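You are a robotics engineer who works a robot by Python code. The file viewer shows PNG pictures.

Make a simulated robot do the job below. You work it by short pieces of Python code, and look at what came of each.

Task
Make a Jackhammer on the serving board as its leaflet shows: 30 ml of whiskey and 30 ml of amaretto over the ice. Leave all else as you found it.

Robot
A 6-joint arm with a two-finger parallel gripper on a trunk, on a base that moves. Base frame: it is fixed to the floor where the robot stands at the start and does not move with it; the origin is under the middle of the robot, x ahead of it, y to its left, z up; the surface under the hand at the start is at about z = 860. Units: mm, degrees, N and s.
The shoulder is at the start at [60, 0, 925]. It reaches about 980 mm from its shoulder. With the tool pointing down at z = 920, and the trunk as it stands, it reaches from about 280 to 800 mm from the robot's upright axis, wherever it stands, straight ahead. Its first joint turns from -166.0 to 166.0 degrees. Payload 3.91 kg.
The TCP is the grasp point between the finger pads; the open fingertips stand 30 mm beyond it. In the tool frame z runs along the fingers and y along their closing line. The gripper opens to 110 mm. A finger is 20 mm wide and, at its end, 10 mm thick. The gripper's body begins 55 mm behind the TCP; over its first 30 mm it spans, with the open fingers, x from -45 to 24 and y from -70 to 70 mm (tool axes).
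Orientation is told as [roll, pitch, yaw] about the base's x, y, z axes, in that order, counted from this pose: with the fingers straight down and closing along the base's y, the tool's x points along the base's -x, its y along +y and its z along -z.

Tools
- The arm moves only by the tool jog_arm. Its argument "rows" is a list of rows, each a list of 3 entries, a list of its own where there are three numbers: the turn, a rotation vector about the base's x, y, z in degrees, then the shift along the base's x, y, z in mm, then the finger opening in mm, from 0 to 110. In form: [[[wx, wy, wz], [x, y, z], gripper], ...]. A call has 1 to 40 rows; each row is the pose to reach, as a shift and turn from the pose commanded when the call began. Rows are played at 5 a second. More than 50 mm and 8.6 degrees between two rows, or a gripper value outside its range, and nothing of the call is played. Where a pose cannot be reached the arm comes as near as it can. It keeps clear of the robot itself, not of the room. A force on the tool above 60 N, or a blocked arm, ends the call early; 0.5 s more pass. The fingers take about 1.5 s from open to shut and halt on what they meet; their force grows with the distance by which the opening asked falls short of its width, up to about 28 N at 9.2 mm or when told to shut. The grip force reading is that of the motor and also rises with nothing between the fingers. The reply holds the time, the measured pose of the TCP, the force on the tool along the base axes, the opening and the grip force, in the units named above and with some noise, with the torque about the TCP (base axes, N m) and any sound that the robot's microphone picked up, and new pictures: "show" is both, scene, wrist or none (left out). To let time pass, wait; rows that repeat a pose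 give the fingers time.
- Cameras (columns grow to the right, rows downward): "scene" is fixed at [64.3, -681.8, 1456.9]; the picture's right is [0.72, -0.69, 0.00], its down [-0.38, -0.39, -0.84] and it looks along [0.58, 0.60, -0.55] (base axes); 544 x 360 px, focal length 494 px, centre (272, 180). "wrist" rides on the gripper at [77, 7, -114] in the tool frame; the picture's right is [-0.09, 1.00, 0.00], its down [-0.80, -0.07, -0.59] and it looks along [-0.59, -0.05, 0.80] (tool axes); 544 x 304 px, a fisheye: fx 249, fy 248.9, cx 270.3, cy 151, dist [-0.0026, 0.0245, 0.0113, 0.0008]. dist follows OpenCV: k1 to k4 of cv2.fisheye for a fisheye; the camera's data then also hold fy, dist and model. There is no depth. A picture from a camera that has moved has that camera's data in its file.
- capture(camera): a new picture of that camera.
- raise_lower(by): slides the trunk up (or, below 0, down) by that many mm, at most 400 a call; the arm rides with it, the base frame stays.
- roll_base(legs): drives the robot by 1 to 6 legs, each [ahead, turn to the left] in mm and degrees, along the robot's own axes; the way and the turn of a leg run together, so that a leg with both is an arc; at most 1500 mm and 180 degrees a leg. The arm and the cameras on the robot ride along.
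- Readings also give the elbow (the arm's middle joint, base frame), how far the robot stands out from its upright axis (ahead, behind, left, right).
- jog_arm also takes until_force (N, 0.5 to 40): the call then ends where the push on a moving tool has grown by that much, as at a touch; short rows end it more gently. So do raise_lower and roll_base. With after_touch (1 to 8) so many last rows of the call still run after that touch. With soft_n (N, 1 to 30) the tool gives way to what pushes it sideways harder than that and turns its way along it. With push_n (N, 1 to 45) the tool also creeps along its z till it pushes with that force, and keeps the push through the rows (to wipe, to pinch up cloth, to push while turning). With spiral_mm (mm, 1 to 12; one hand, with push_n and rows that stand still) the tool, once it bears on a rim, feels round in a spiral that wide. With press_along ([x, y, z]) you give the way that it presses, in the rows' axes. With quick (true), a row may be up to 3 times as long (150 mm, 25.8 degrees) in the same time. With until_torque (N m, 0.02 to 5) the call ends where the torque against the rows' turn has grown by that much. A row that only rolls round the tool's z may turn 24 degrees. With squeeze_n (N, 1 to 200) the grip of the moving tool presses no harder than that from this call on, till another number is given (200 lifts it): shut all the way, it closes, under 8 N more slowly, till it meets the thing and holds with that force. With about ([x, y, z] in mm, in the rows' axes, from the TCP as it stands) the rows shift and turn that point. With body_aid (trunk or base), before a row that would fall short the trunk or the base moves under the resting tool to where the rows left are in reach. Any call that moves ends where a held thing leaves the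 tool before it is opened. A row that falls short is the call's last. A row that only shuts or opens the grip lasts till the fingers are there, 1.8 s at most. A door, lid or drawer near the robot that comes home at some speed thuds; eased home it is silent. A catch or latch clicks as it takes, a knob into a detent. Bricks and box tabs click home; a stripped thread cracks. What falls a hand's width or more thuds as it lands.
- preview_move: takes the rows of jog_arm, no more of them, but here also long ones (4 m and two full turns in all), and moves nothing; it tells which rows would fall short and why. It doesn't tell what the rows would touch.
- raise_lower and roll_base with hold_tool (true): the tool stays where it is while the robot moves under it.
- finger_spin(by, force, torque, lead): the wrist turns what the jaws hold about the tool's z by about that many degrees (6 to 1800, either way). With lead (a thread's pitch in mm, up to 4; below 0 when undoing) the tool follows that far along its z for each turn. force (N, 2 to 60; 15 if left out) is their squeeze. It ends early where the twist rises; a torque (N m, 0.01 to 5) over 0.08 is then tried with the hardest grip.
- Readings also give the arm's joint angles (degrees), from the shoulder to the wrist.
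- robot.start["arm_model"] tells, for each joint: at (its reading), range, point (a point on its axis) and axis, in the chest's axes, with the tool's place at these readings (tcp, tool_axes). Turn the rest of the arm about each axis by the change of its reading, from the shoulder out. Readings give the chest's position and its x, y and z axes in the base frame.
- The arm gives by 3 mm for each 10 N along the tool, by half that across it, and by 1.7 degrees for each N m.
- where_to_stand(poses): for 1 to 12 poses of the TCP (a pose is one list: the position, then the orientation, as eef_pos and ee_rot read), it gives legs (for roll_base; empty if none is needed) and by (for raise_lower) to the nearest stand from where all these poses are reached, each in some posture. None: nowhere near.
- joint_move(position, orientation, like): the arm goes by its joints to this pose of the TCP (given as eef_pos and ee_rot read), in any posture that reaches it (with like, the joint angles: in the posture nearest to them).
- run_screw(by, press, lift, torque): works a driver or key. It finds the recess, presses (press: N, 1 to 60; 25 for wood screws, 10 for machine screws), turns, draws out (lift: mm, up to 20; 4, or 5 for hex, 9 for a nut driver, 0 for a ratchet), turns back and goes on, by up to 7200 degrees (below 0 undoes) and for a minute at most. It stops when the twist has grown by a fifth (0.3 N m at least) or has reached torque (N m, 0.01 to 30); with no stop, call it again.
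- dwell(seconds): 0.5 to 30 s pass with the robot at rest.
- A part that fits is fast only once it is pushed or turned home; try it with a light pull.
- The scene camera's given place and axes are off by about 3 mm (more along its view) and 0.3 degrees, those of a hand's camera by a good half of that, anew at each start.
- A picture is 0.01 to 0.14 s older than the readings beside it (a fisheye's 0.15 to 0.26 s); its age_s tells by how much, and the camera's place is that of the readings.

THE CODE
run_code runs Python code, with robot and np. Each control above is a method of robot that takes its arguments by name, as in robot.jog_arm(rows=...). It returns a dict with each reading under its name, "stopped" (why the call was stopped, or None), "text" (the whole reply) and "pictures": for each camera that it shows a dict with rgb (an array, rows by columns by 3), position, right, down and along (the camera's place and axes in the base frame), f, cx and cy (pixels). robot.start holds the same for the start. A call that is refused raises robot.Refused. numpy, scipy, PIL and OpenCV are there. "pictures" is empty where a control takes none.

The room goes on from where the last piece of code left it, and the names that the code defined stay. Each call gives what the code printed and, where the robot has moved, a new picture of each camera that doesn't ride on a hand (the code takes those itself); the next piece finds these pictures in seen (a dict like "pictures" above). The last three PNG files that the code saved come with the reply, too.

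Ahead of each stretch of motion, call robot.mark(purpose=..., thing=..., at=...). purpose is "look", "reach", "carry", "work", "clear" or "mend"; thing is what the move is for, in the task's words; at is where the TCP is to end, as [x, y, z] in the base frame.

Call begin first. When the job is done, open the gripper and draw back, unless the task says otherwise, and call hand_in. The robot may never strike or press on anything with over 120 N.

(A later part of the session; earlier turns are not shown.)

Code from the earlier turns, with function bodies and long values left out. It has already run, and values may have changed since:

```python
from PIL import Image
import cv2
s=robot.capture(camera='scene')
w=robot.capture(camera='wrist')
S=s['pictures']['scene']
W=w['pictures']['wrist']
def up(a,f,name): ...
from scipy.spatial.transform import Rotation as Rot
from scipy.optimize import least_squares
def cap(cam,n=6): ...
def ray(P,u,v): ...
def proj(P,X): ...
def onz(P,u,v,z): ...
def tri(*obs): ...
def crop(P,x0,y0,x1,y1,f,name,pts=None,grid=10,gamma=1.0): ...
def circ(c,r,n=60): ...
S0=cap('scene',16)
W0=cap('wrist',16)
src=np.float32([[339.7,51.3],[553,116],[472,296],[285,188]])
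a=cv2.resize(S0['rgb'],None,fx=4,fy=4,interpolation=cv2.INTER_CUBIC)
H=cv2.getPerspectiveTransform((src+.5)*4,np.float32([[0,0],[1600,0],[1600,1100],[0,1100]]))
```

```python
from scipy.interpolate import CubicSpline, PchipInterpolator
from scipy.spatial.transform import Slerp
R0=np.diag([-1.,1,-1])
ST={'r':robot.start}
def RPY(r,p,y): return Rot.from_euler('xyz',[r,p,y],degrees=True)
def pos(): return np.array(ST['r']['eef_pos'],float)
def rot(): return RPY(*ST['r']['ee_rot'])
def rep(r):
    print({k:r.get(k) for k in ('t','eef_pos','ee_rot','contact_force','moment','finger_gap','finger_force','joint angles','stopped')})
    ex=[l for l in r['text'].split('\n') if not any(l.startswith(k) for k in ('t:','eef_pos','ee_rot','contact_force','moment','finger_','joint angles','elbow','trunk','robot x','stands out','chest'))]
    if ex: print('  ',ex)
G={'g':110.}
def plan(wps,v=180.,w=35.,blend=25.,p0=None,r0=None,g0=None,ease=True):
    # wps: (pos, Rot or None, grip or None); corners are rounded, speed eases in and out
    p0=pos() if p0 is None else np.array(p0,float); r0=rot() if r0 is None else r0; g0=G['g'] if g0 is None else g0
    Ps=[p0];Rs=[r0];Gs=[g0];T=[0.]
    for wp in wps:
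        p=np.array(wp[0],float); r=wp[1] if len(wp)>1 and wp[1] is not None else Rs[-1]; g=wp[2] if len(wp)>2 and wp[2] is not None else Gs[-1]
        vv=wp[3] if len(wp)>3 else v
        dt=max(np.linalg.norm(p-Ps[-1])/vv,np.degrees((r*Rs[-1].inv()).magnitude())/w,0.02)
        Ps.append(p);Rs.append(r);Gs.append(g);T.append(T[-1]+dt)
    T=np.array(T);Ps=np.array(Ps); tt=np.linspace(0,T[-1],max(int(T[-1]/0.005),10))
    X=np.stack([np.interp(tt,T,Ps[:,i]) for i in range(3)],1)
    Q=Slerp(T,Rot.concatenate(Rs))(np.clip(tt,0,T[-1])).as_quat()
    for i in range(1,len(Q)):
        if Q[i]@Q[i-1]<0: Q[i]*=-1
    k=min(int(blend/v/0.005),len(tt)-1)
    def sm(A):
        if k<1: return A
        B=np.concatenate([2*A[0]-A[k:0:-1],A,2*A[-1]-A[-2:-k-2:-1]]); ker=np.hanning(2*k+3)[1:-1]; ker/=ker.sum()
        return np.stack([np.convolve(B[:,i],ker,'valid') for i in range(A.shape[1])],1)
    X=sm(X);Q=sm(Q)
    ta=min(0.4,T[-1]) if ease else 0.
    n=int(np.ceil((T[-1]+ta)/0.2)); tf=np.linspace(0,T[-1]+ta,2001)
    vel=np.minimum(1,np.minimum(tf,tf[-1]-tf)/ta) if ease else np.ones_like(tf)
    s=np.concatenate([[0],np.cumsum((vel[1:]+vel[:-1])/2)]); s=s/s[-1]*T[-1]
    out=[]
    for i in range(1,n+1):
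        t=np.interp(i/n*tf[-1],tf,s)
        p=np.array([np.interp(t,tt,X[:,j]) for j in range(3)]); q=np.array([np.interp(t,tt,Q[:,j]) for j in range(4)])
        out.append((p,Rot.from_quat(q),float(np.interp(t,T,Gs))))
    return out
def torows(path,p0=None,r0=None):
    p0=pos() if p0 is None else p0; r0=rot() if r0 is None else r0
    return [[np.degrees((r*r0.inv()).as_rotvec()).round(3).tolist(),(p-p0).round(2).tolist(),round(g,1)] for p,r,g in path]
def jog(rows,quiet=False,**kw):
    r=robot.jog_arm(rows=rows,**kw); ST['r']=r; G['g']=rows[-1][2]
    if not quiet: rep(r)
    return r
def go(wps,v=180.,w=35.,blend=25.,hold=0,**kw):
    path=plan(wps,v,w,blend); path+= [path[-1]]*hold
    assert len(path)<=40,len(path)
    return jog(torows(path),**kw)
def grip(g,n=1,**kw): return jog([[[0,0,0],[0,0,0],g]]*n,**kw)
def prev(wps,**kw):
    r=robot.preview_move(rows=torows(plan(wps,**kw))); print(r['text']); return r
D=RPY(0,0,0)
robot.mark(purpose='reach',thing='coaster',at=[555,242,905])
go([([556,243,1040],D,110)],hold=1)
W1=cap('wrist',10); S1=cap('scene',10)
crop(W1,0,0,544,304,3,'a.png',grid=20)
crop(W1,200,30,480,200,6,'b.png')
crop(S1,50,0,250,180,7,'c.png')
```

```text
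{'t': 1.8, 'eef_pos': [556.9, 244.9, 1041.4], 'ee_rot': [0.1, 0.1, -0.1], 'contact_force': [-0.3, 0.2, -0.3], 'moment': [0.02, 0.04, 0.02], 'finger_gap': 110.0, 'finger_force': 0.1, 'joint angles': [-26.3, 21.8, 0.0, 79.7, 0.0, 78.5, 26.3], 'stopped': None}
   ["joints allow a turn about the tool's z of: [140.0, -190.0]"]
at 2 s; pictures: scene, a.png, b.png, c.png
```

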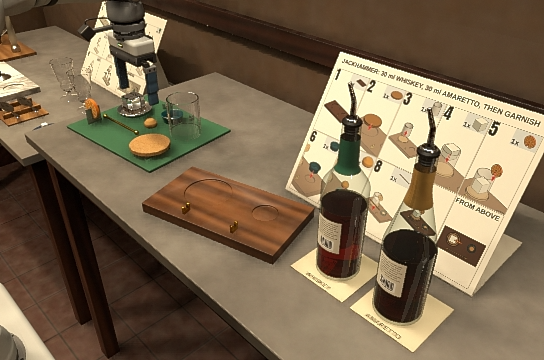

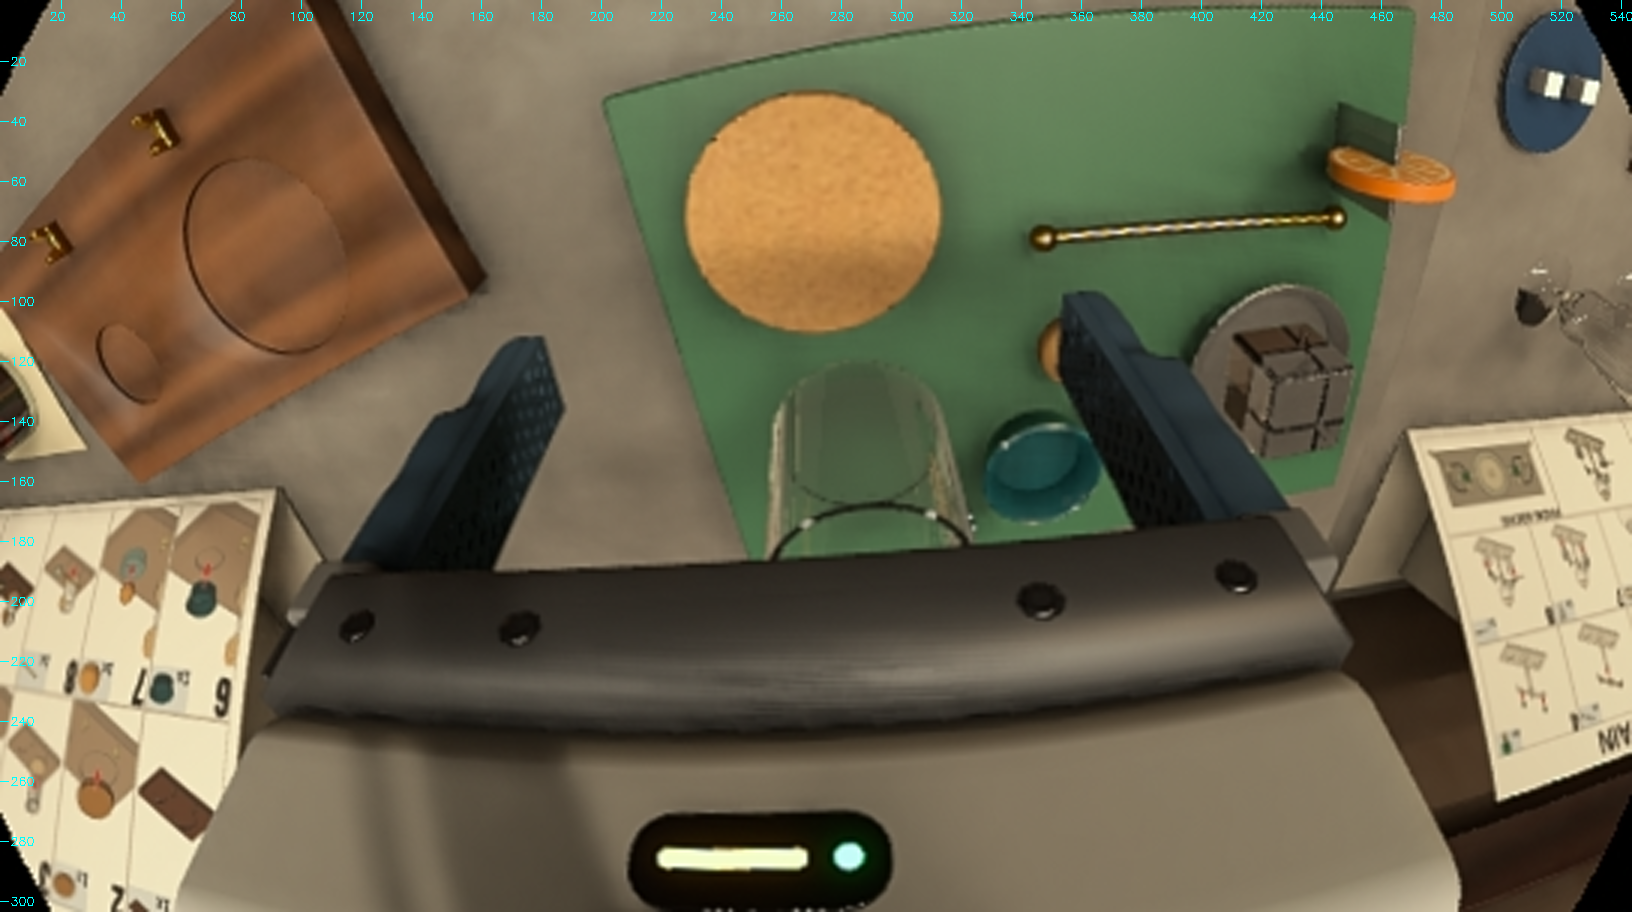

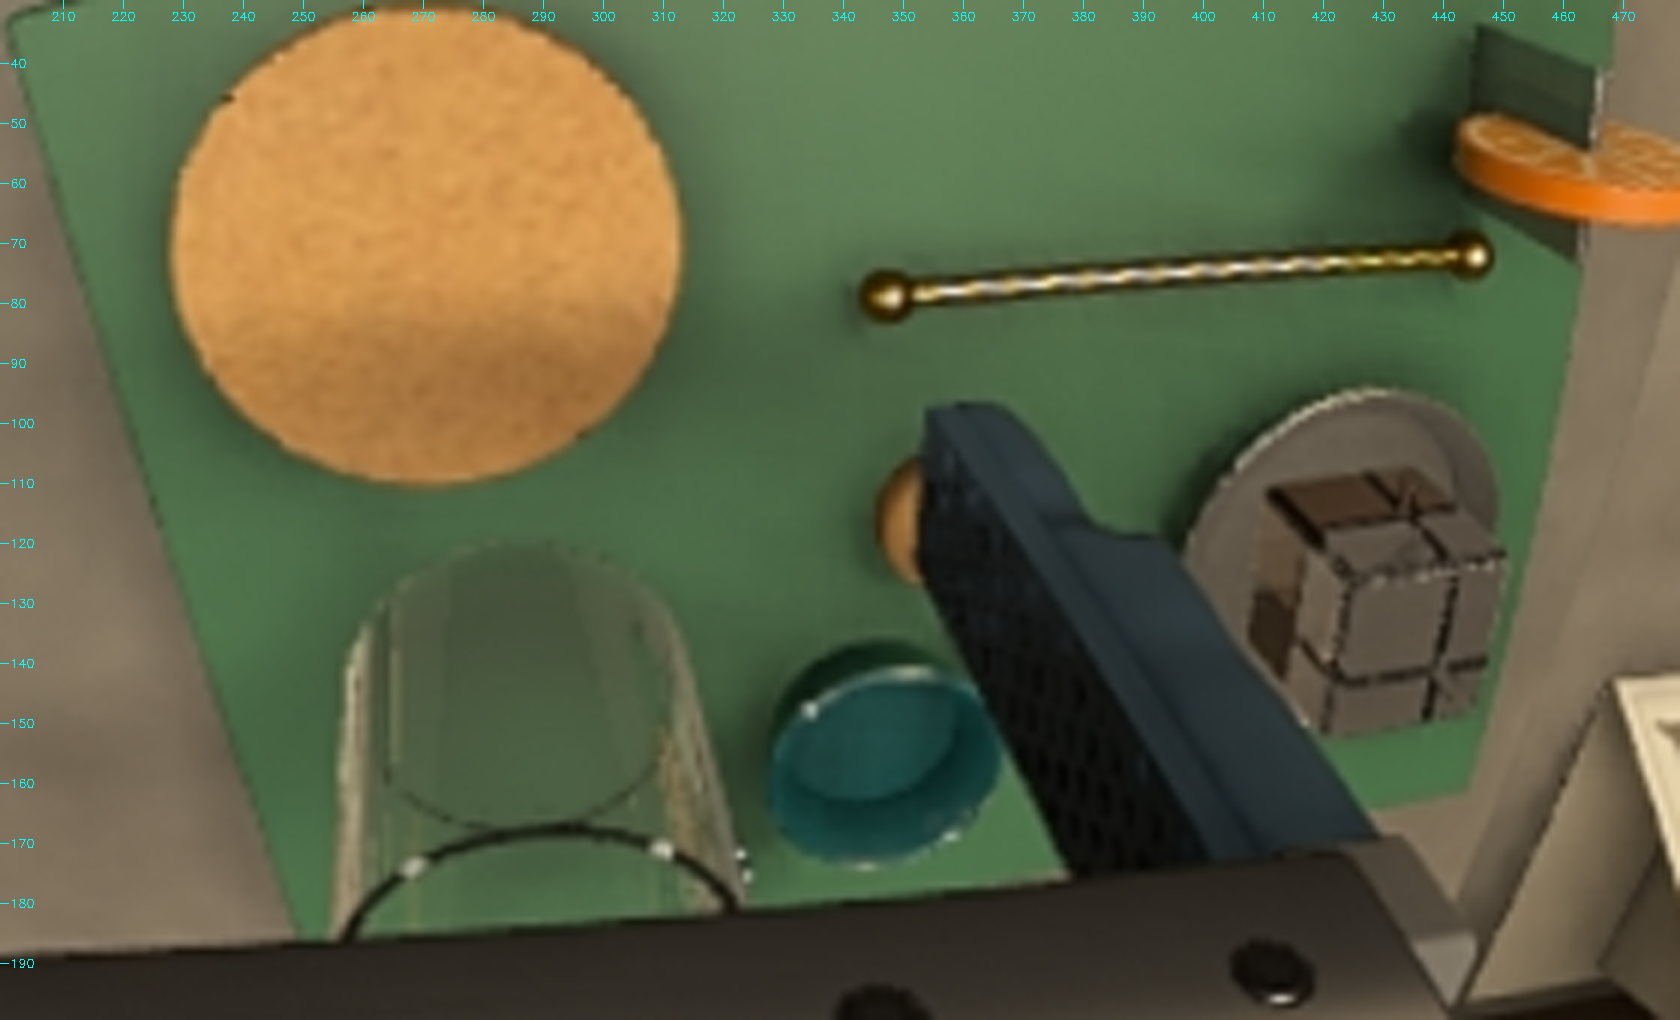

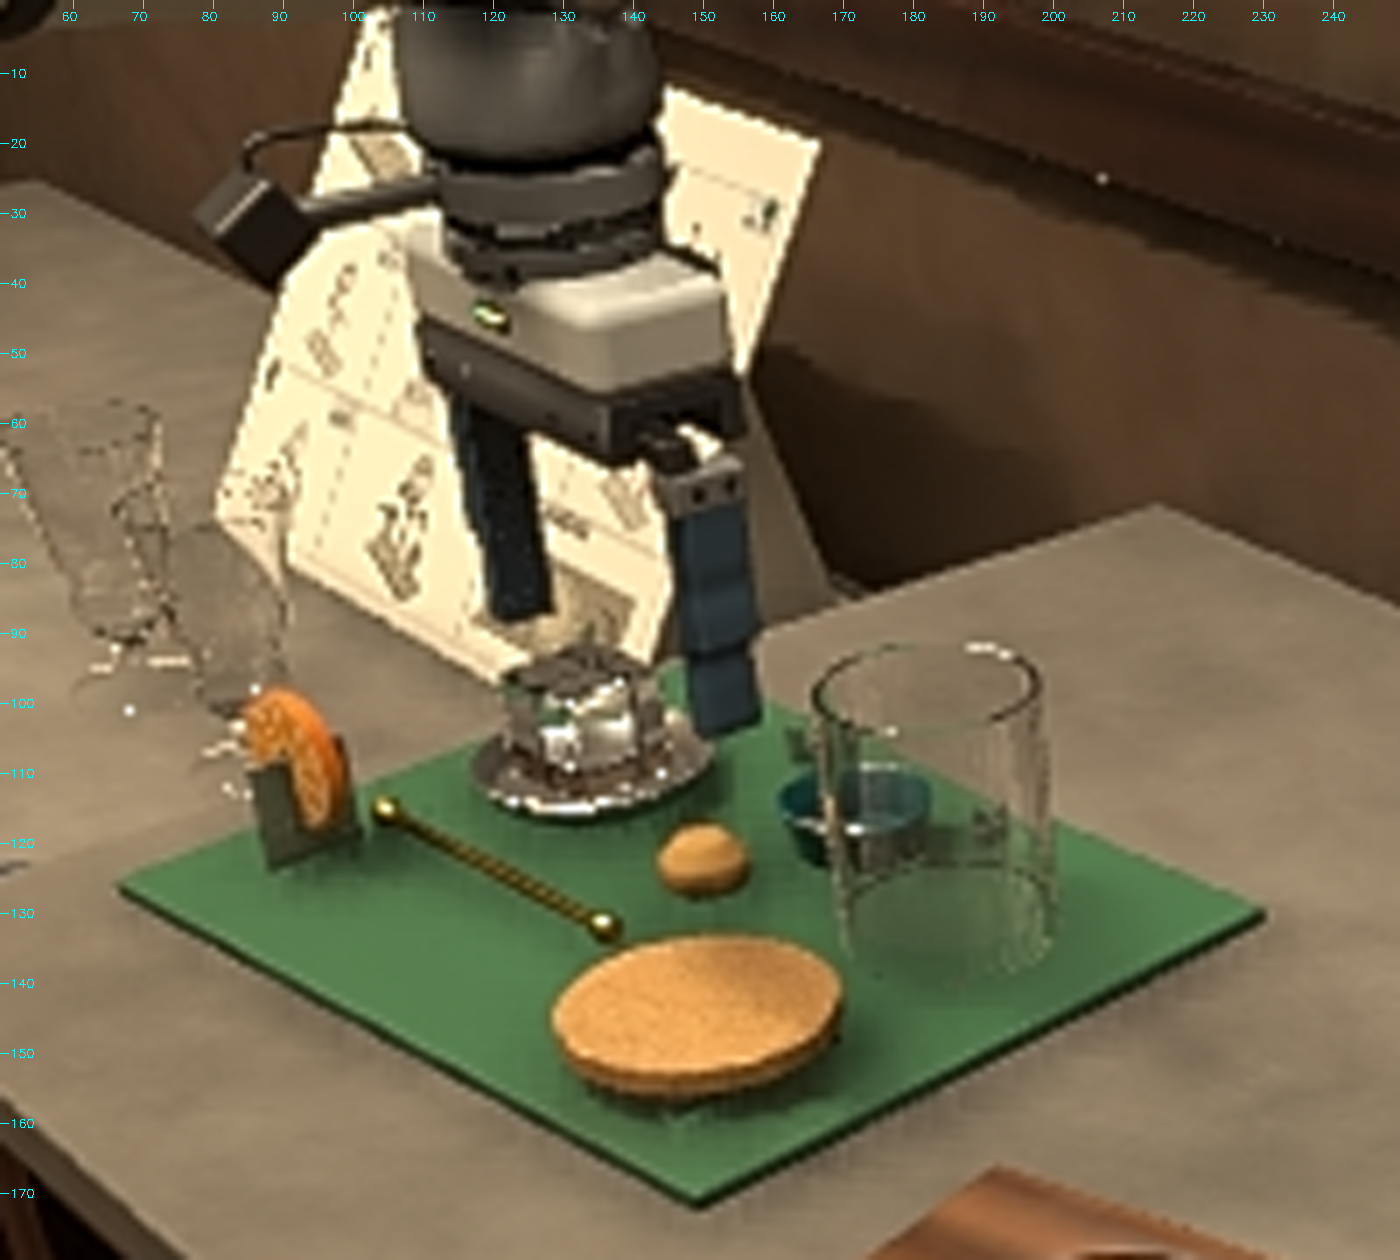

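```python
print(W1['position'])
print('mat c1',tri((W1,200.7,33.3),(W0,244.3,133.3)))
print('mat c2',tri((W1,470.3,2.5),(W0,456,101.5)))
print('ball',tri((W1,347.3,78.8),(W0,354.2,165)))
print('board',tri((W1,156,97.5),(W0,207.3,176.5)))
print('coaster',tri((W1,270.4,70.3),(W0,298.4,163.9)))
crop(W1,0,0,180,170,8,'a.png',gamma=0.8)
crop(W1,400,0,500,100,12,'b.png',gamma=0.8)
crop(S1,60,85,160,145,14,'c.png',gamma=0.8)
```

```text
[ 480.4  250.6 1153.7]
mat c1 (array([518.1, 164.7, 858.7]), [array([-0.3,  0.2]), array([ 0.2, -0.1])])
mat c2 (array([479.2, 511. , 861.3]), [array([-0.6, -0.1]), array([0.4, 0.1])])
ball (array([588.2, 336.3, 868. ]), [array([-0.4,  0. ]), array([ 0.3, -0. ])])
board (array([586.4,  92.5, 874. ]), [array([ 0.2, -0.1]), array([-0.1,  0.1])])
coaster (array([569.2, 242.6, 876.9]), [array([-0.4,  0.1]), array([ 0.3, -0.1])])
at 2 s; pictures: a.png, b.png, c.png
```

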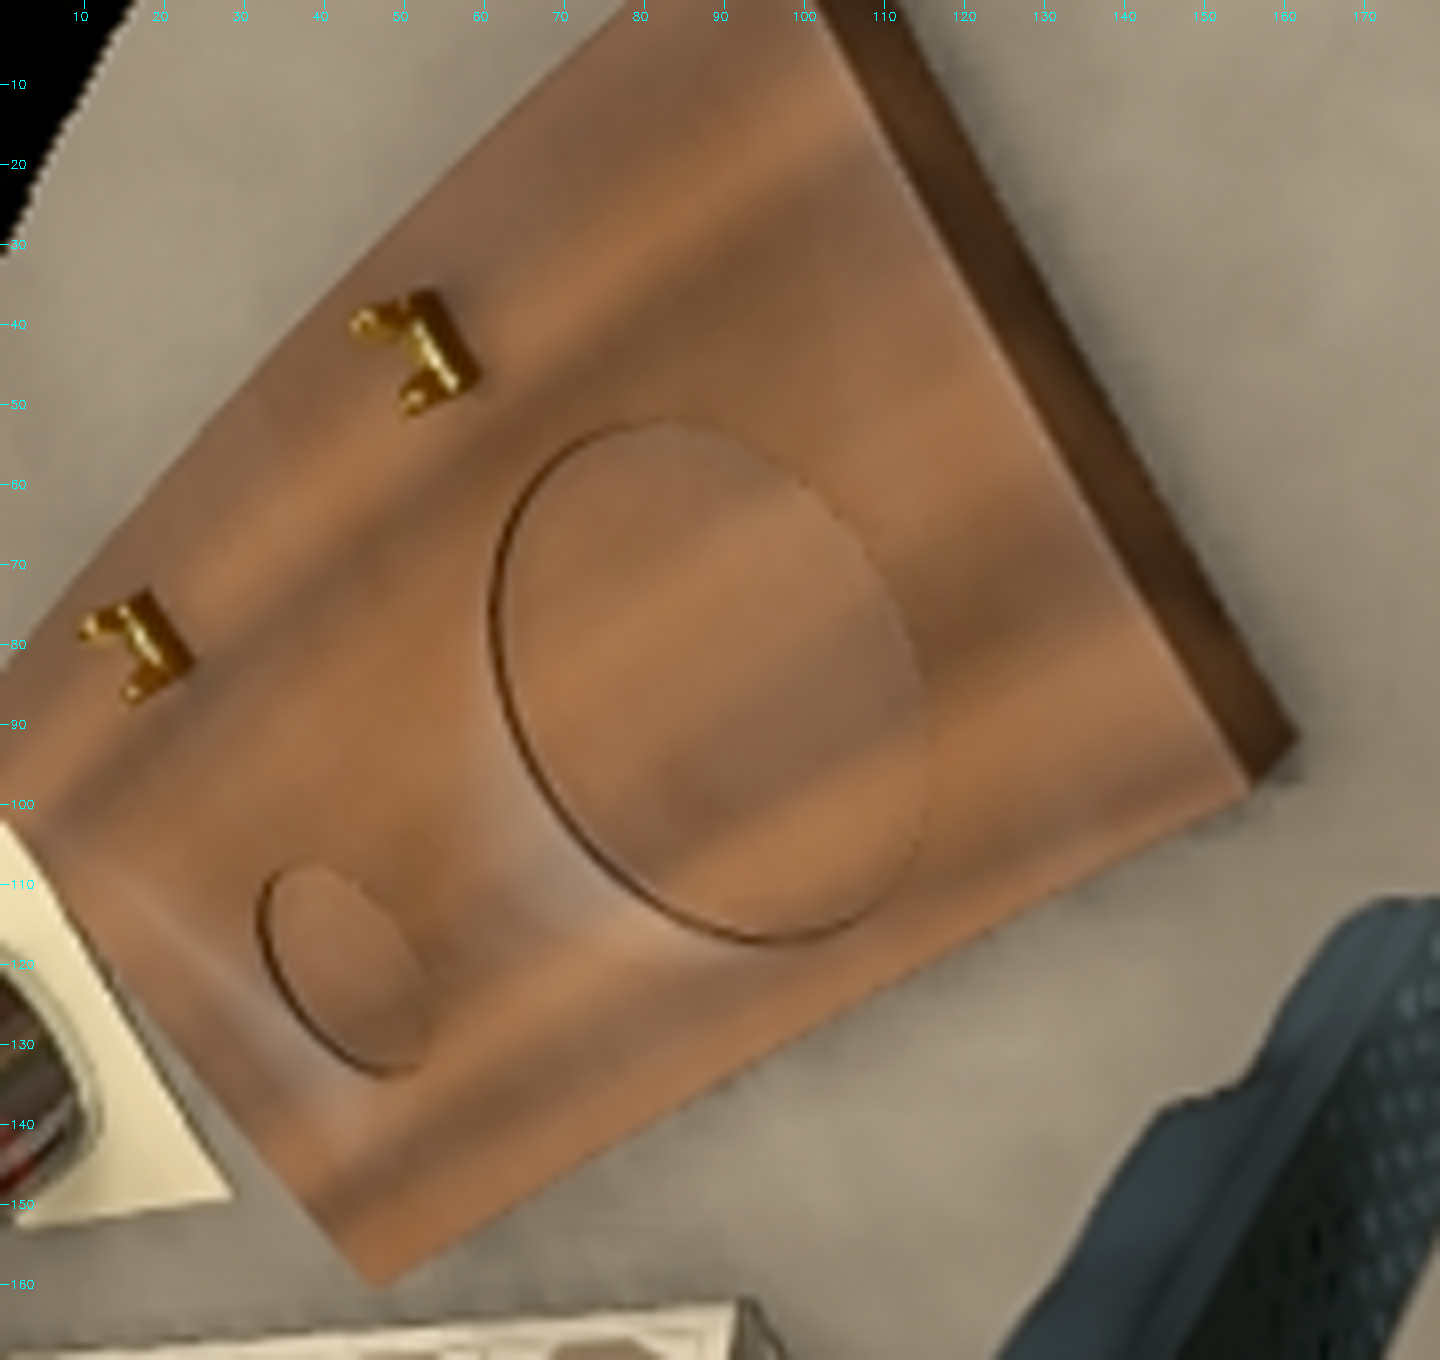

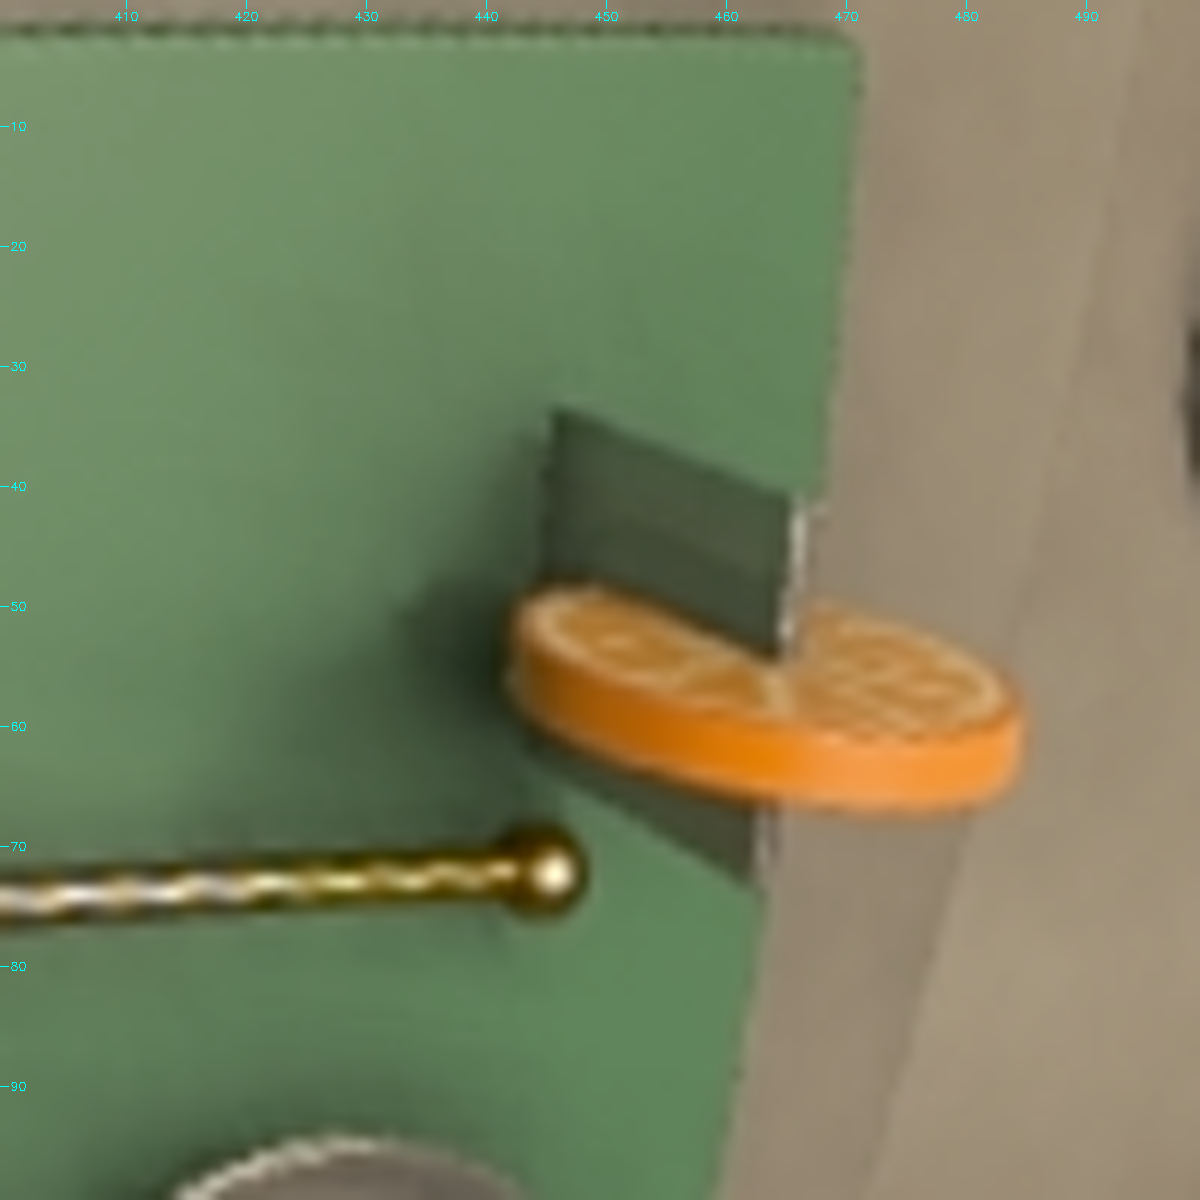

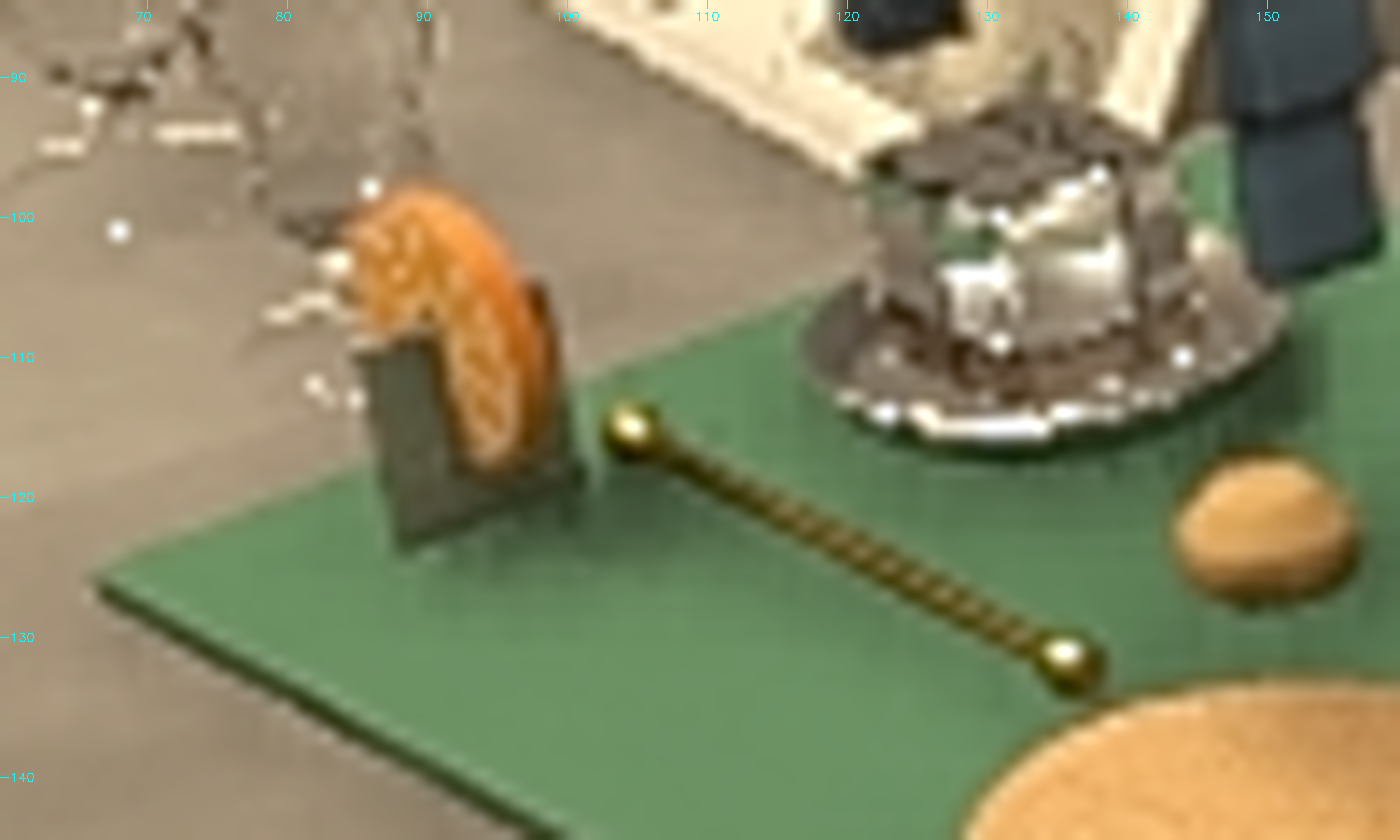

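```python
def toolpt(p,r,x): return np.asarray(p,float)+ (r.as_matrix()@R0@np.asarray(x,float).T).T
p1,r1=pos(),rot()
tips=np.array([[10,55,30],[-10,55,30],[10,-55,30],[-10,-55,30]])
print(proj(W1,toolpt(p1,r1,tips)))
p0_=np.array(robot.start['eef_pos']);r0_=RPY(*robot.start['ee_rot'])
print(proj(W0,toolpt(p0_,r0_,tips)))
print('scene1',proj(S1,toolpt(p1,r1,[[10,-65,30],[-10,-65,30],[10,55,30],[-10,55,30]])))
print('scene0',proj(S1,toolpt(p0_,r0_,[[10,-65,30],[-10,-65,30],[10,55,30],[-10,55,30]])))
def corr(P,c):
    Q=dict(P); M=np.stack([P['right'],P['down'],P['along']],1)
    U,_,Vt=np.linalg.svd(M); M=U@Vt
    Q['position']=P['position']+M@c[:3]; M=M@Rot.from_rotvec(np.radians(c[3:6])).as_matrix()
    Q['right'],Q['down'],Q['along']=M.T; return Q
V={'S':S0,'W0':W0,'W1':W1}
OBS={
'mat1':{'S':(149.2,170.7),'W0':(244.3,133.3),'W1':(200.7,33.3)},
'mat2':{'S':(66.3,125.6),'W0':(456,101.5),'W1':(470.8,2.8)},
'mat3':{'S':(146.3,93.5),'W1':(444,161)},
'ball1':{'S':(135.7,131.8),'W0':(354.2,165),'W1':(347.3,78.8)},
'ball2':{'S':(104.6,115.2),'W1':(444.4,72.1)},
'b1':{'S':(141.3,202.8),'W0':(152.7,92.3)},
'b2':{'S':(192,165.7),'W0':(207.3,176.5),'W1':(156,98)},
'b3':{'S':(272.3,255.3),'W0':(48,154.7)},
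'b4':{'S':(314,208),'W1':(46.5,160.7)},
'b2low':{'W0':(209,168.8),'W1':(162,91.3)},
'b1low':{'S':(142.8,211),'W0':(158,87)},
'r1a':{'S':(182.3,206.8),'W0':(107.3,131),'W1':(44.5,40)},
'r1b':{'S':(187.3,202.8),'W0':(113.3,138.3),'W1':(50.8,50)},
'r2a':{'S':(230.8,225.5),'W0':(71,151.7),'W1':(10.3,78.3)},
'r2b':{'S':(235.2,221.2),'W0':(75.6,158),'W1':(15.8,86.4)},
'hold1':{'S':(88.2,123.9),'W0':(433.5,126),'W1':(445.6,33.4)},
'card':{'W0':(76.5,196.5),'W1':(28.5,149.3)},
}
KNOWN=[('S',toolpt(p1,r1,[10,-65,30]),(150.3,105)),('S',toolpt(p1,r1,[-10,-65,30]),(158.3,102.3)),
       ('S',toolpt(p0_,r0_,[10,-65,30]),(86.5,125.3)),('S',toolpt(p0_,r0_,[-10,-65,30]),(96,122))]
def BA(flat=(('mat1','mat2','mat3','hold1'),('b1','b2','b3','b4'),('r1a','r1b','r2a','r2b'),('ball1','ball2')),verbose=True):
    names=list(OBS); wv=[k for k in V if k!='S']
    X0=np.array([tri(*[(V[k],*uv) for k,uv in OBS[n].items()])[0] for n in names])
    def unpack(x):
        cams={'S':corr(V['S'],x[:6])}
        for i,k in enumerate(wv): cams[k]=corr(corr(V[k],x[6:12]),x[12+6*i:18+6*i])
        return cams,x[12+6*len(wv):].reshape(-1,3)
    def f(x):
        cams,X=unpack(x); r=[x[:6]/[3,3,6,.4,.4,.4],x[6:12]/[1.7,1.7,1.7,.2,.2,.2]]
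        for i in range(len(wv)): r.append(x[12+6*i:18+6*i]/[.5,.5,.5,.07,.07,.07])
        for n,p in zip(names,X):
            for k,uv in OBS[n].items(): r.append((proj(cams[k],p)-uv)/0.4)
        for k,p,uv in KNOWN: r.append((proj(cams[k],p)-uv)/0.7)
        for g in flat:
            z=np.array([X[names.index(n),2] for n in g]); r.append((z-z.mean())/0.3)
        return np.concatenate(r)
    s=least_squares(f,np.concatenate([np.zeros(12+6*len(wv)),X0.ravel()]),loss='soft_l1')
    cams,X=unpack(s.x)
    if verbose:
        print('scene',np.round(s.x[:6],2).tolist(),'wrist',np.round(s.x[6:12],2).tolist(),s.cost)
        for n,p in zip(names,X): print(n,p,[(k,np.round(proj(cams[k],p)-uv,1).tolist()) for k,uv in OBS[n].items()])
        print([np.round(proj(cams[k],p)-uv,1).tolist() for k,p,uv in KNOWN])
    return cams,dict(zip(names,X)),s.x[:6],s.x[6:12]
C,PT,cS,cW=BA()
```

```text
[[355.8  97.3]
 [353.2 123.9]
 [187.6 110.2]
 [194.7 135.4]]
[[355.4  98. ]
 [352.9 124.4]
 [188.7 110.7]
 [195.8 135.6]]
scene1 [[154.  108.8]
 [162.1 106.1]
 [124.9  92.3]
 [132.8  89.9]]
scene0 [[ 90.5 130.2]
 [100.3 126.8]
 [ 62.6 110.2]
 [ 72.1 107.3]]
scene [8.43, 2.05, -11.13, -0.41, 0.16, -0.11] wrist [1.12, -1.46, 0.1, -0.01, 0.04, 0.05] 17.04835558281723
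mat1 [514.6 168.  864.1] [('S', [0.0, 0.1]), ('W0', [0.3, 0.1]), ('W1', [-0.2, -0.1])]
mat2 [477.6 509.8 864.1] [('S', [-0.6, -0.5]), ('W0', [0.1, 0.1]), ('W1', [-0.3, 0.0])]
mat3 [739.3 538.9 864.2] [('S', [0.2, 0.2]), ('W1', [0.1, -0.1])]
ball1 [583.7 336.1 872.6] [('S', [0.4, -0.0]), ('W0', [-0.1, -0.1]), ('W1', [0.1, -0.1])]
ball2 [573.3 478.  872.6] [('S', [0.0, -0.3]), ('W1', [-0.0, -0.1])]
b1 [426.8  54.8 879.7] [('S', [-0.3, 0.0]), ('W0', [-0.1, 0.2])]
b2 [581.9  97.3 879.7] [('S', [-0.1, 0.3]), ('W0', [-0.1, 0.7]), ('W1', [0.1, -0.1])]
b3 [ 508.5 -235.8  879.8] [('S', [-0.0, 0.1]), ('W0', [0.1, 0.1])]
b4 [ 662.7 -193.9  879.7] [('S', [0.1, -0.1]), ('W1', [0.0, -0.1])]
b2low [582.3  96.5 857.9] [('W0', [0.3, -0.2]), ('W1', [-0.2, 0.1])]
b1low [427.2  54.3 859.4] [('S', [-0.0, 0.0]), ('W0', [0.0, 0.0])]
r1a [466.3 -33.5 897.2] [('S', [0.3, -0.0]), ('W0', [0.1, -0.4]), ('W1', [0.0, 0.0])]
r1b [481. -29. 897.] [('S', [0.2, -0.1]), ('W0', [0.1, 0.1]), ('W1', [-0.1, -0.3])]
r2a [ 496.4 -139.9  897. ] [('S', [-0.1, -0.1]), ('W0', [-0.4, -0.0]), ('W1', [0.2, 0.1])]
r2b [ 510.5 -136.2  897.1] [('S', [0.1, -0.1]), ('W0', [0.1, -0.0]), ('W1', [-0.1, -0.1])]
hold1 [522.4 475.3 864.2] [('S', [-0.3, 0.2]), ('W0', [-0.1, -0.0]), ('W1', [0.1, 0.2])]
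card [ 642.2 -260.1  862.9] [('W0', [0.1, -0.2]), ('W1', [-0.1, 0.1])]
[[-0.4, -0.3], [-0.4, -0.3], [0.1, 0.5], [0.4, 0.5]]
at 2 s; pictures: none, as the robot has not moved
```

```python
crop(W1,130,85,210,165,10,'a.png',gamma=0.6)
crop(W1,335,85,415,165,10,'b.png',gamma=0.6)
def fitcirc(obs,c0,r0,z=None):
    def f(x):
        zz=x[3] if z is None else z; res=[]
        for P,pts in obs:
            cu=proj(P,circ([x[0],x[1],zz],x[2],720))
            for p in pts:
                d=np.linalg.norm(cu-p,axis=1); i=d.argmin(); t=cu[(i+1)%720]-cu[i-1]; t/=np.linalg.norm(t)
                e=np.array(p)-cu[i]; res.append(t[0]*e[1]-t[1]*e[0])
        return np.array(res)
    s=least_squares(f,[c0[0],c0[1],r0]+([c0[2]] if z is None else []),diff_step=1e-4)
    return s.x,float(np.sqrt(np.mean(s.fun**2)))
def blob(P,seed,fn,up=4):
    a=cv2.resize(P['rgb'],None,fx=up,fy=up,interpolation=cv2.INTER_CUBIC).astype(float)
    m=fn(a).astype(np.uint8); n,l=cv2.connectedComponents(m); m=(l==l[int(seed[1]*up),int(seed[0]*up)]).astype(np.uint8)
    c=max(cv2.findContours(m,cv2.RETR_EXTERNAL,cv2.CHAIN_APPROX_NONE)[0],key=len)[:,0]
    return (c+.5)/up-.5
cork=lambda a:(a[...,0]-a[...,1])>12
e1=blob(W1,(270,70),cork)[::15]
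e0=blob(W0,(298,160),lambda a:(a[...,0]>165))[::15]; e0=e0[e0[:,1]<177]
es=blob(S0,(149,143),lambda a:(a[...,0]>190))[::10]
print('coaster',fitcirc([(C['W1'],e1),(C['W0'],e0),(C['S'],es)],[565,243,880],48))
big1=[(60.6,76),(63,63.5),(70,55),(82,51.8),(93,54.7),(103.5,62.5),(113,78),(115.8,94),(111,111),(97,117.7),(85,114.7),(72,104),(63.5,90)]
bigS=[(183.5,194),(186,186.7),(196,180.3),(210,178),(223,180.3),(231,186.5),(232.3,192),(185.5,200.5)]
print('big',fitcirc([(C['W1'],big1),(C['S'],bigS)],[540,0,880],48,z=879.7))
sm1=[(31.5,114.5),(33,109.3),(38.5,107.3),(46,111.7),(52.5,121),(53.7,128),(48.5,134.3),(41,131.5),(34,123)]
smS=[(251.2,212),(255,206.3),(264,204),(273,206),(278.3,212),(274,218.3),(265,220.8),(255,218)]
sm0=[(86.5,177),(88,173.3),(92.5,172),(100,175),(106,182),(96,189.3),(89,183.5)]
print('small',fitcirc([(C['W1'],sm1),(C['S'],smS),(C['W0'],sm0)],[580,-140,880],24,z=879.7))
rim1=[(257.3,185.5),(261,179.5),(268.5,174),(280,169.3),(292,167.7),(302,168.7),(310,171.2),(317,175.5),(321.3,180.5)]
rimS=[(166,99),(168,95.3),(175,92.5),(183,91.6),(189,92),(193.3,93),(197.6,97),(195,100.7),(187,103.2),(177,104),(169,102.5)]
print('rim',fitcirc([(C['W1'],rim1),(C['S'],rimS)],[690,255,960],38))
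bot1=[(263.8,158),(270,163.3),(279,166.7),(296,166.3),(303,163),(309,158)]
botS=[(170.5,130),(174,126),(180,123.7),(187,123),(194,124.3),(198.5,127.5)]
print('inner bottom',fitcirc([(C['W1'],bot1),(C['S'],botS)],[690,255,875],36))
d1=[(327.5,160),(329.5,153.5),(334.5,147.7),(342,143.3),(351,141.3),(360,143.3),(366.3,154),(364,162),(358,168.7),(344,174),(334,171.7),(329,166.5)]
dS=[(160.7,114),(164,111),(175,109),(182.5,112),(180,116),(171,118),(164.5,117)]
print('dish',fitcirc([(C['W1'],d1),(C['S'],dS)],[700,330,885],26))
```

```text
coaster (array([566. , 244.3,  47.7, 885.7]), 0.2695362119890171)
big (array([546.2,  -6.1,  49.6]), 0.3792589702715677)
small (array([ 583.1, -138.4,   26. ]), 0.411137166610139)
rim (array([677.1, 255.8,  37.6, 962.9]), 0.18630370631187584)
inner bottom (array([677.3, 257.4,  37.2, 874.4]), 0.30841088486991747)
dish (array([697.3, 341.4,  28.8, 884.5]), 0.28212040895820545)
at 2 s; pictures: a.png, b.png
```

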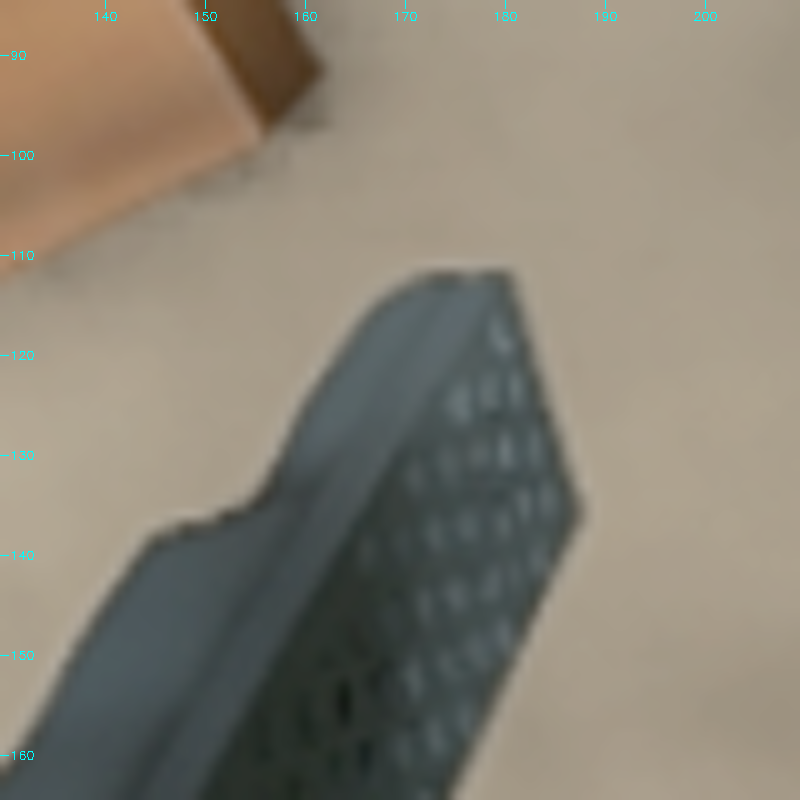

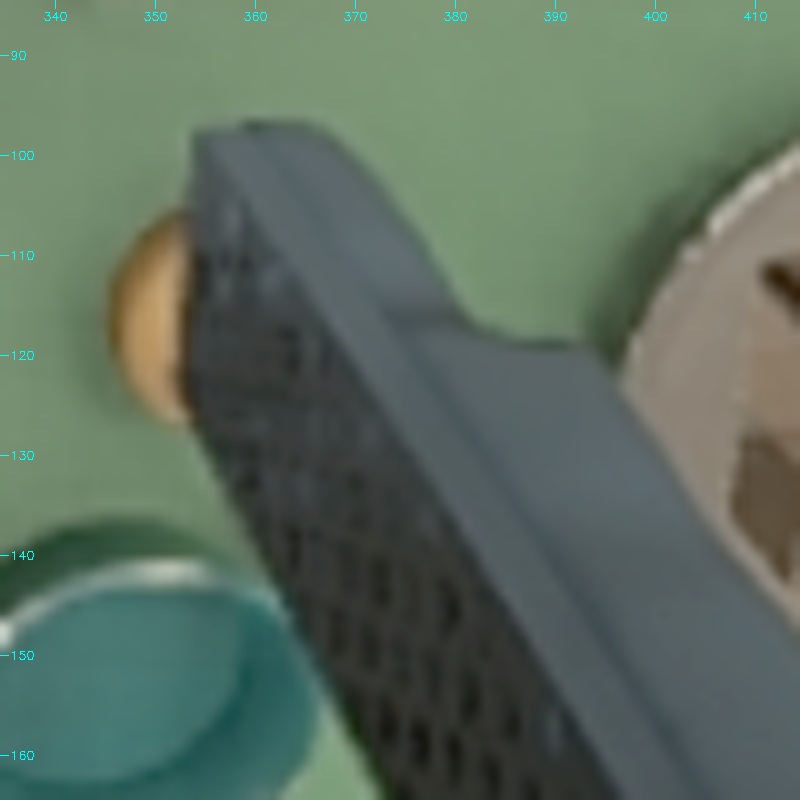

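```python
def totool(p,r,X): return (np.asarray(X)-p)@(r.as_matrix()@R0)
def ontoolx(P,p,r,u,v,x=10):
    o=totool(p,r,P['position']); d=ray(P,u,v)@(r.as_matrix()@R0); return o+d*(x-o[0])/d[0]
for nm,P in (('raw',W1),('ba',C['W1'])):
    print(nm,totool(p1,r1,P['position']))
    for uv in [(353.8,97.5),(366,96.7),(373,104),(380.5,116),(393,119),(405,138),(415,149),(428,169),(400,173),(180.5,111.6),(171,112),(165,117),(155,134.5),(144,138.5),(130,161),(115,186)]:
        print(uv,ontoolx(P,p1,r1,*uv))
    for uv in [(352.2,122),(187.6,136)]: print(uv,ontoolx(P,p1,r1,*uv,x=-10))
```

```text
raw [  76.7    5.8 -112.2]
(353.8, 97.5) [10.  53.6 29.7]
(366, 96.7) [10.  62.3 30.4]
(373, 104) [10.  63.2 19.5]
(380.5, 116) [10.  62.2  4.2]
(393, 119) [10.  68.5  0.3]
(405, 138) [ 10.   67.1 -18.6]
(415, 149) [ 10.   68.2 -28. ]
(428, 169) [ 10.   67.7 -42.5]
(400, 173) [ 10.   53.3 -43.1]
(180.5, 111.6) [ 10.  -59.9  29.2]
(171, 112) [ 10.  -67.5  30.4]
(165, 117) [ 10.  -69.6  23.9]
(155, 134.5) [ 10.  -68.1   2.5]
(144, 138.5) [ 10.  -74.4  -0.8]
(130, 161) [ 10.  -73.6 -22. ]
(115, 186) [ 10.  -73.2 -40.8]
(352.2, 122) [-10.   55.   32.6]
(187.6, 136) [-10.  -60.5  30. ]
ba [  78.8    6.8 -110.7]
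(353.8, 97.5) [10.  56.1 35.6]
(366, 96.7) [10.  65.  36.3]
(373, 104) [10. 66. 25.]
(380.5, 116) [10.  65.   9.3]
(393, 119) [10.  71.4  5.3]
(405, 138) [ 10.   70.  -14.3]
(415, 149) [ 10.   71.1 -24. ]
(428, 169) [ 10.   70.6 -38.9]
(400, 173) [ 10.   55.8 -39.5]
(180.5, 111.6) [ 10.  -61.1  35.3]
(171, 112) [ 10.  -68.9  36.6]
(165, 117) [ 10.  -71.1  29.9]
(155, 134.5) [ 10.  -69.5   7.7]
(144, 138.5) [ 10.  -76.    4.4]
(130, 161) [ 10.  -75.2 -17.5]
(115, 186) [ 10.  -74.8 -37. ]
(352.2, 122) [-10.   57.1  37.5]
(187.6, 136) [-10.  -61.2  35.1]
at 2 s; pictures: none, as the robot has not moved
```

```python
for i in range(5):
    c=robot.capture(camera='wrist'); P=c['pictures']['wrist']; print(P['position'],np.round(P['along'],4).tolist(),np.round(P['right'],4).tolist(),P['age_s'])
print(ST['r']['text'])
print(robot.start['pictures'].keys())
r=robot.preview_move(rows=[[[0,0,0],[0,0,-10],110]]); print(r)
```

```text
[ 480.4  250.6 1153.7] [0.5912, -0.0517, -0.8049] [0.0881, 0.9961, 0.0008] 0.214
[ 480.4  250.6 1153.7] [0.5912, -0.0517, -0.8049] [0.0881, 0.9961, 0.0008] 0.214
[ 480.4  250.6 1153.7] [0.5912, -0.0517, -0.8049] [0.0881, 0.9961, 0.0008] 0.214
[ 480.4  250.6 1153.7] [0.5912, -0.0517, -0.8049] [0.0881, 0.9961, 0.0008] 0.214
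[ 480.4  250.6 1153.7] [0.5912, -0.0517, -0.8049] [0.0881, 0.9961, 0.0008] 0.214
t: 1.8
eef_pos: [556.9, 244.9, 1041.4]
ee_rot: [0.1, 0.1, -0.1]
contact_force: [-0.3, 0.2, -0.3]
moment: [0.02, 0.04, 0.02]
finger_gap: 110.0
finger_force: 0.1
joint angles: [-26.3, 21.8, 0.0, 79.7, 0.0, 78.5, 26.3]
elbow: [224.1, 82.6, 1282.8]
joints allow a turn about the tool's z of: [140.0, -190.0]
trunk travel left (down, up): [-350.0, 260.0]
robot x, y, heading: [-2.3, -0.0, 0.2]
stands out: [609.0, 260.0, 315.0, 263.0]
chest position: [-0.1, 0.1, 924.1]
chest axes: [[1.0, 0.0, -0.0002], [0.0, 1.0, -0.0001], [0.0002, 0.0001, 1.0]]
dict_keys(['scene', 'wrist'])
{'stopped': None, 'text': 'every row is in reach', 'every row is in reach': '', 'pictures': {}}
at 2 s; pictures: scene
```

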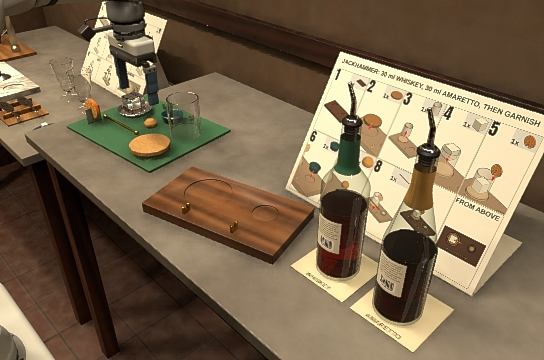

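```python
LOG=[]
def look(n=6,ns=6):
    W=cap('wrist',n); S=cap('scene',ns); W['p']=pos(); W['r']=rot(); W['gap']=ST['r']['finger_gap']
    m=totool(pos(),rot(),W['position']); LOG.append(m); print('cam in tool',m,'cam',W['position'])
    return W,S
robot.mark(purpose='reach',thing='coaster',at=[566,245,911])
go([([566,245,945],D,110)],v=140,hold=1)
W2,S2=look()
crop(W2,0,0,544,304,3,'a.png',grid=20)
crop(S2,100,60,220,180,10,'b.png',gamma=0.8)
crop(W2,0,0,180,170,8,'c.png',gamma=0.8)
```

```text
{'t': 3.5, 'eef_pos': [565.7, 243.1, 944.2], 'ee_rot': [0.1, 0.0, -0.1], 'contact_force': [-0.7, 0.5, 1.0], 'moment': [-0.02, 0.01, -0.01], 'finger_gap': 110.0, 'finger_force': 0.0, 'joint angles': [-25.8, 25.9, 0.0, 88.8, 0.0, 65.4, 25.8], 'stopped': None}
   ["joints allow a turn about the tool's z of: [140.0, -190.0]"]
cam in tool [  78.     6.  -113.7] cam [ 487.7  249.  1057.9]
at 4 s; pictures: scene, a.png, b.png, c.png
```

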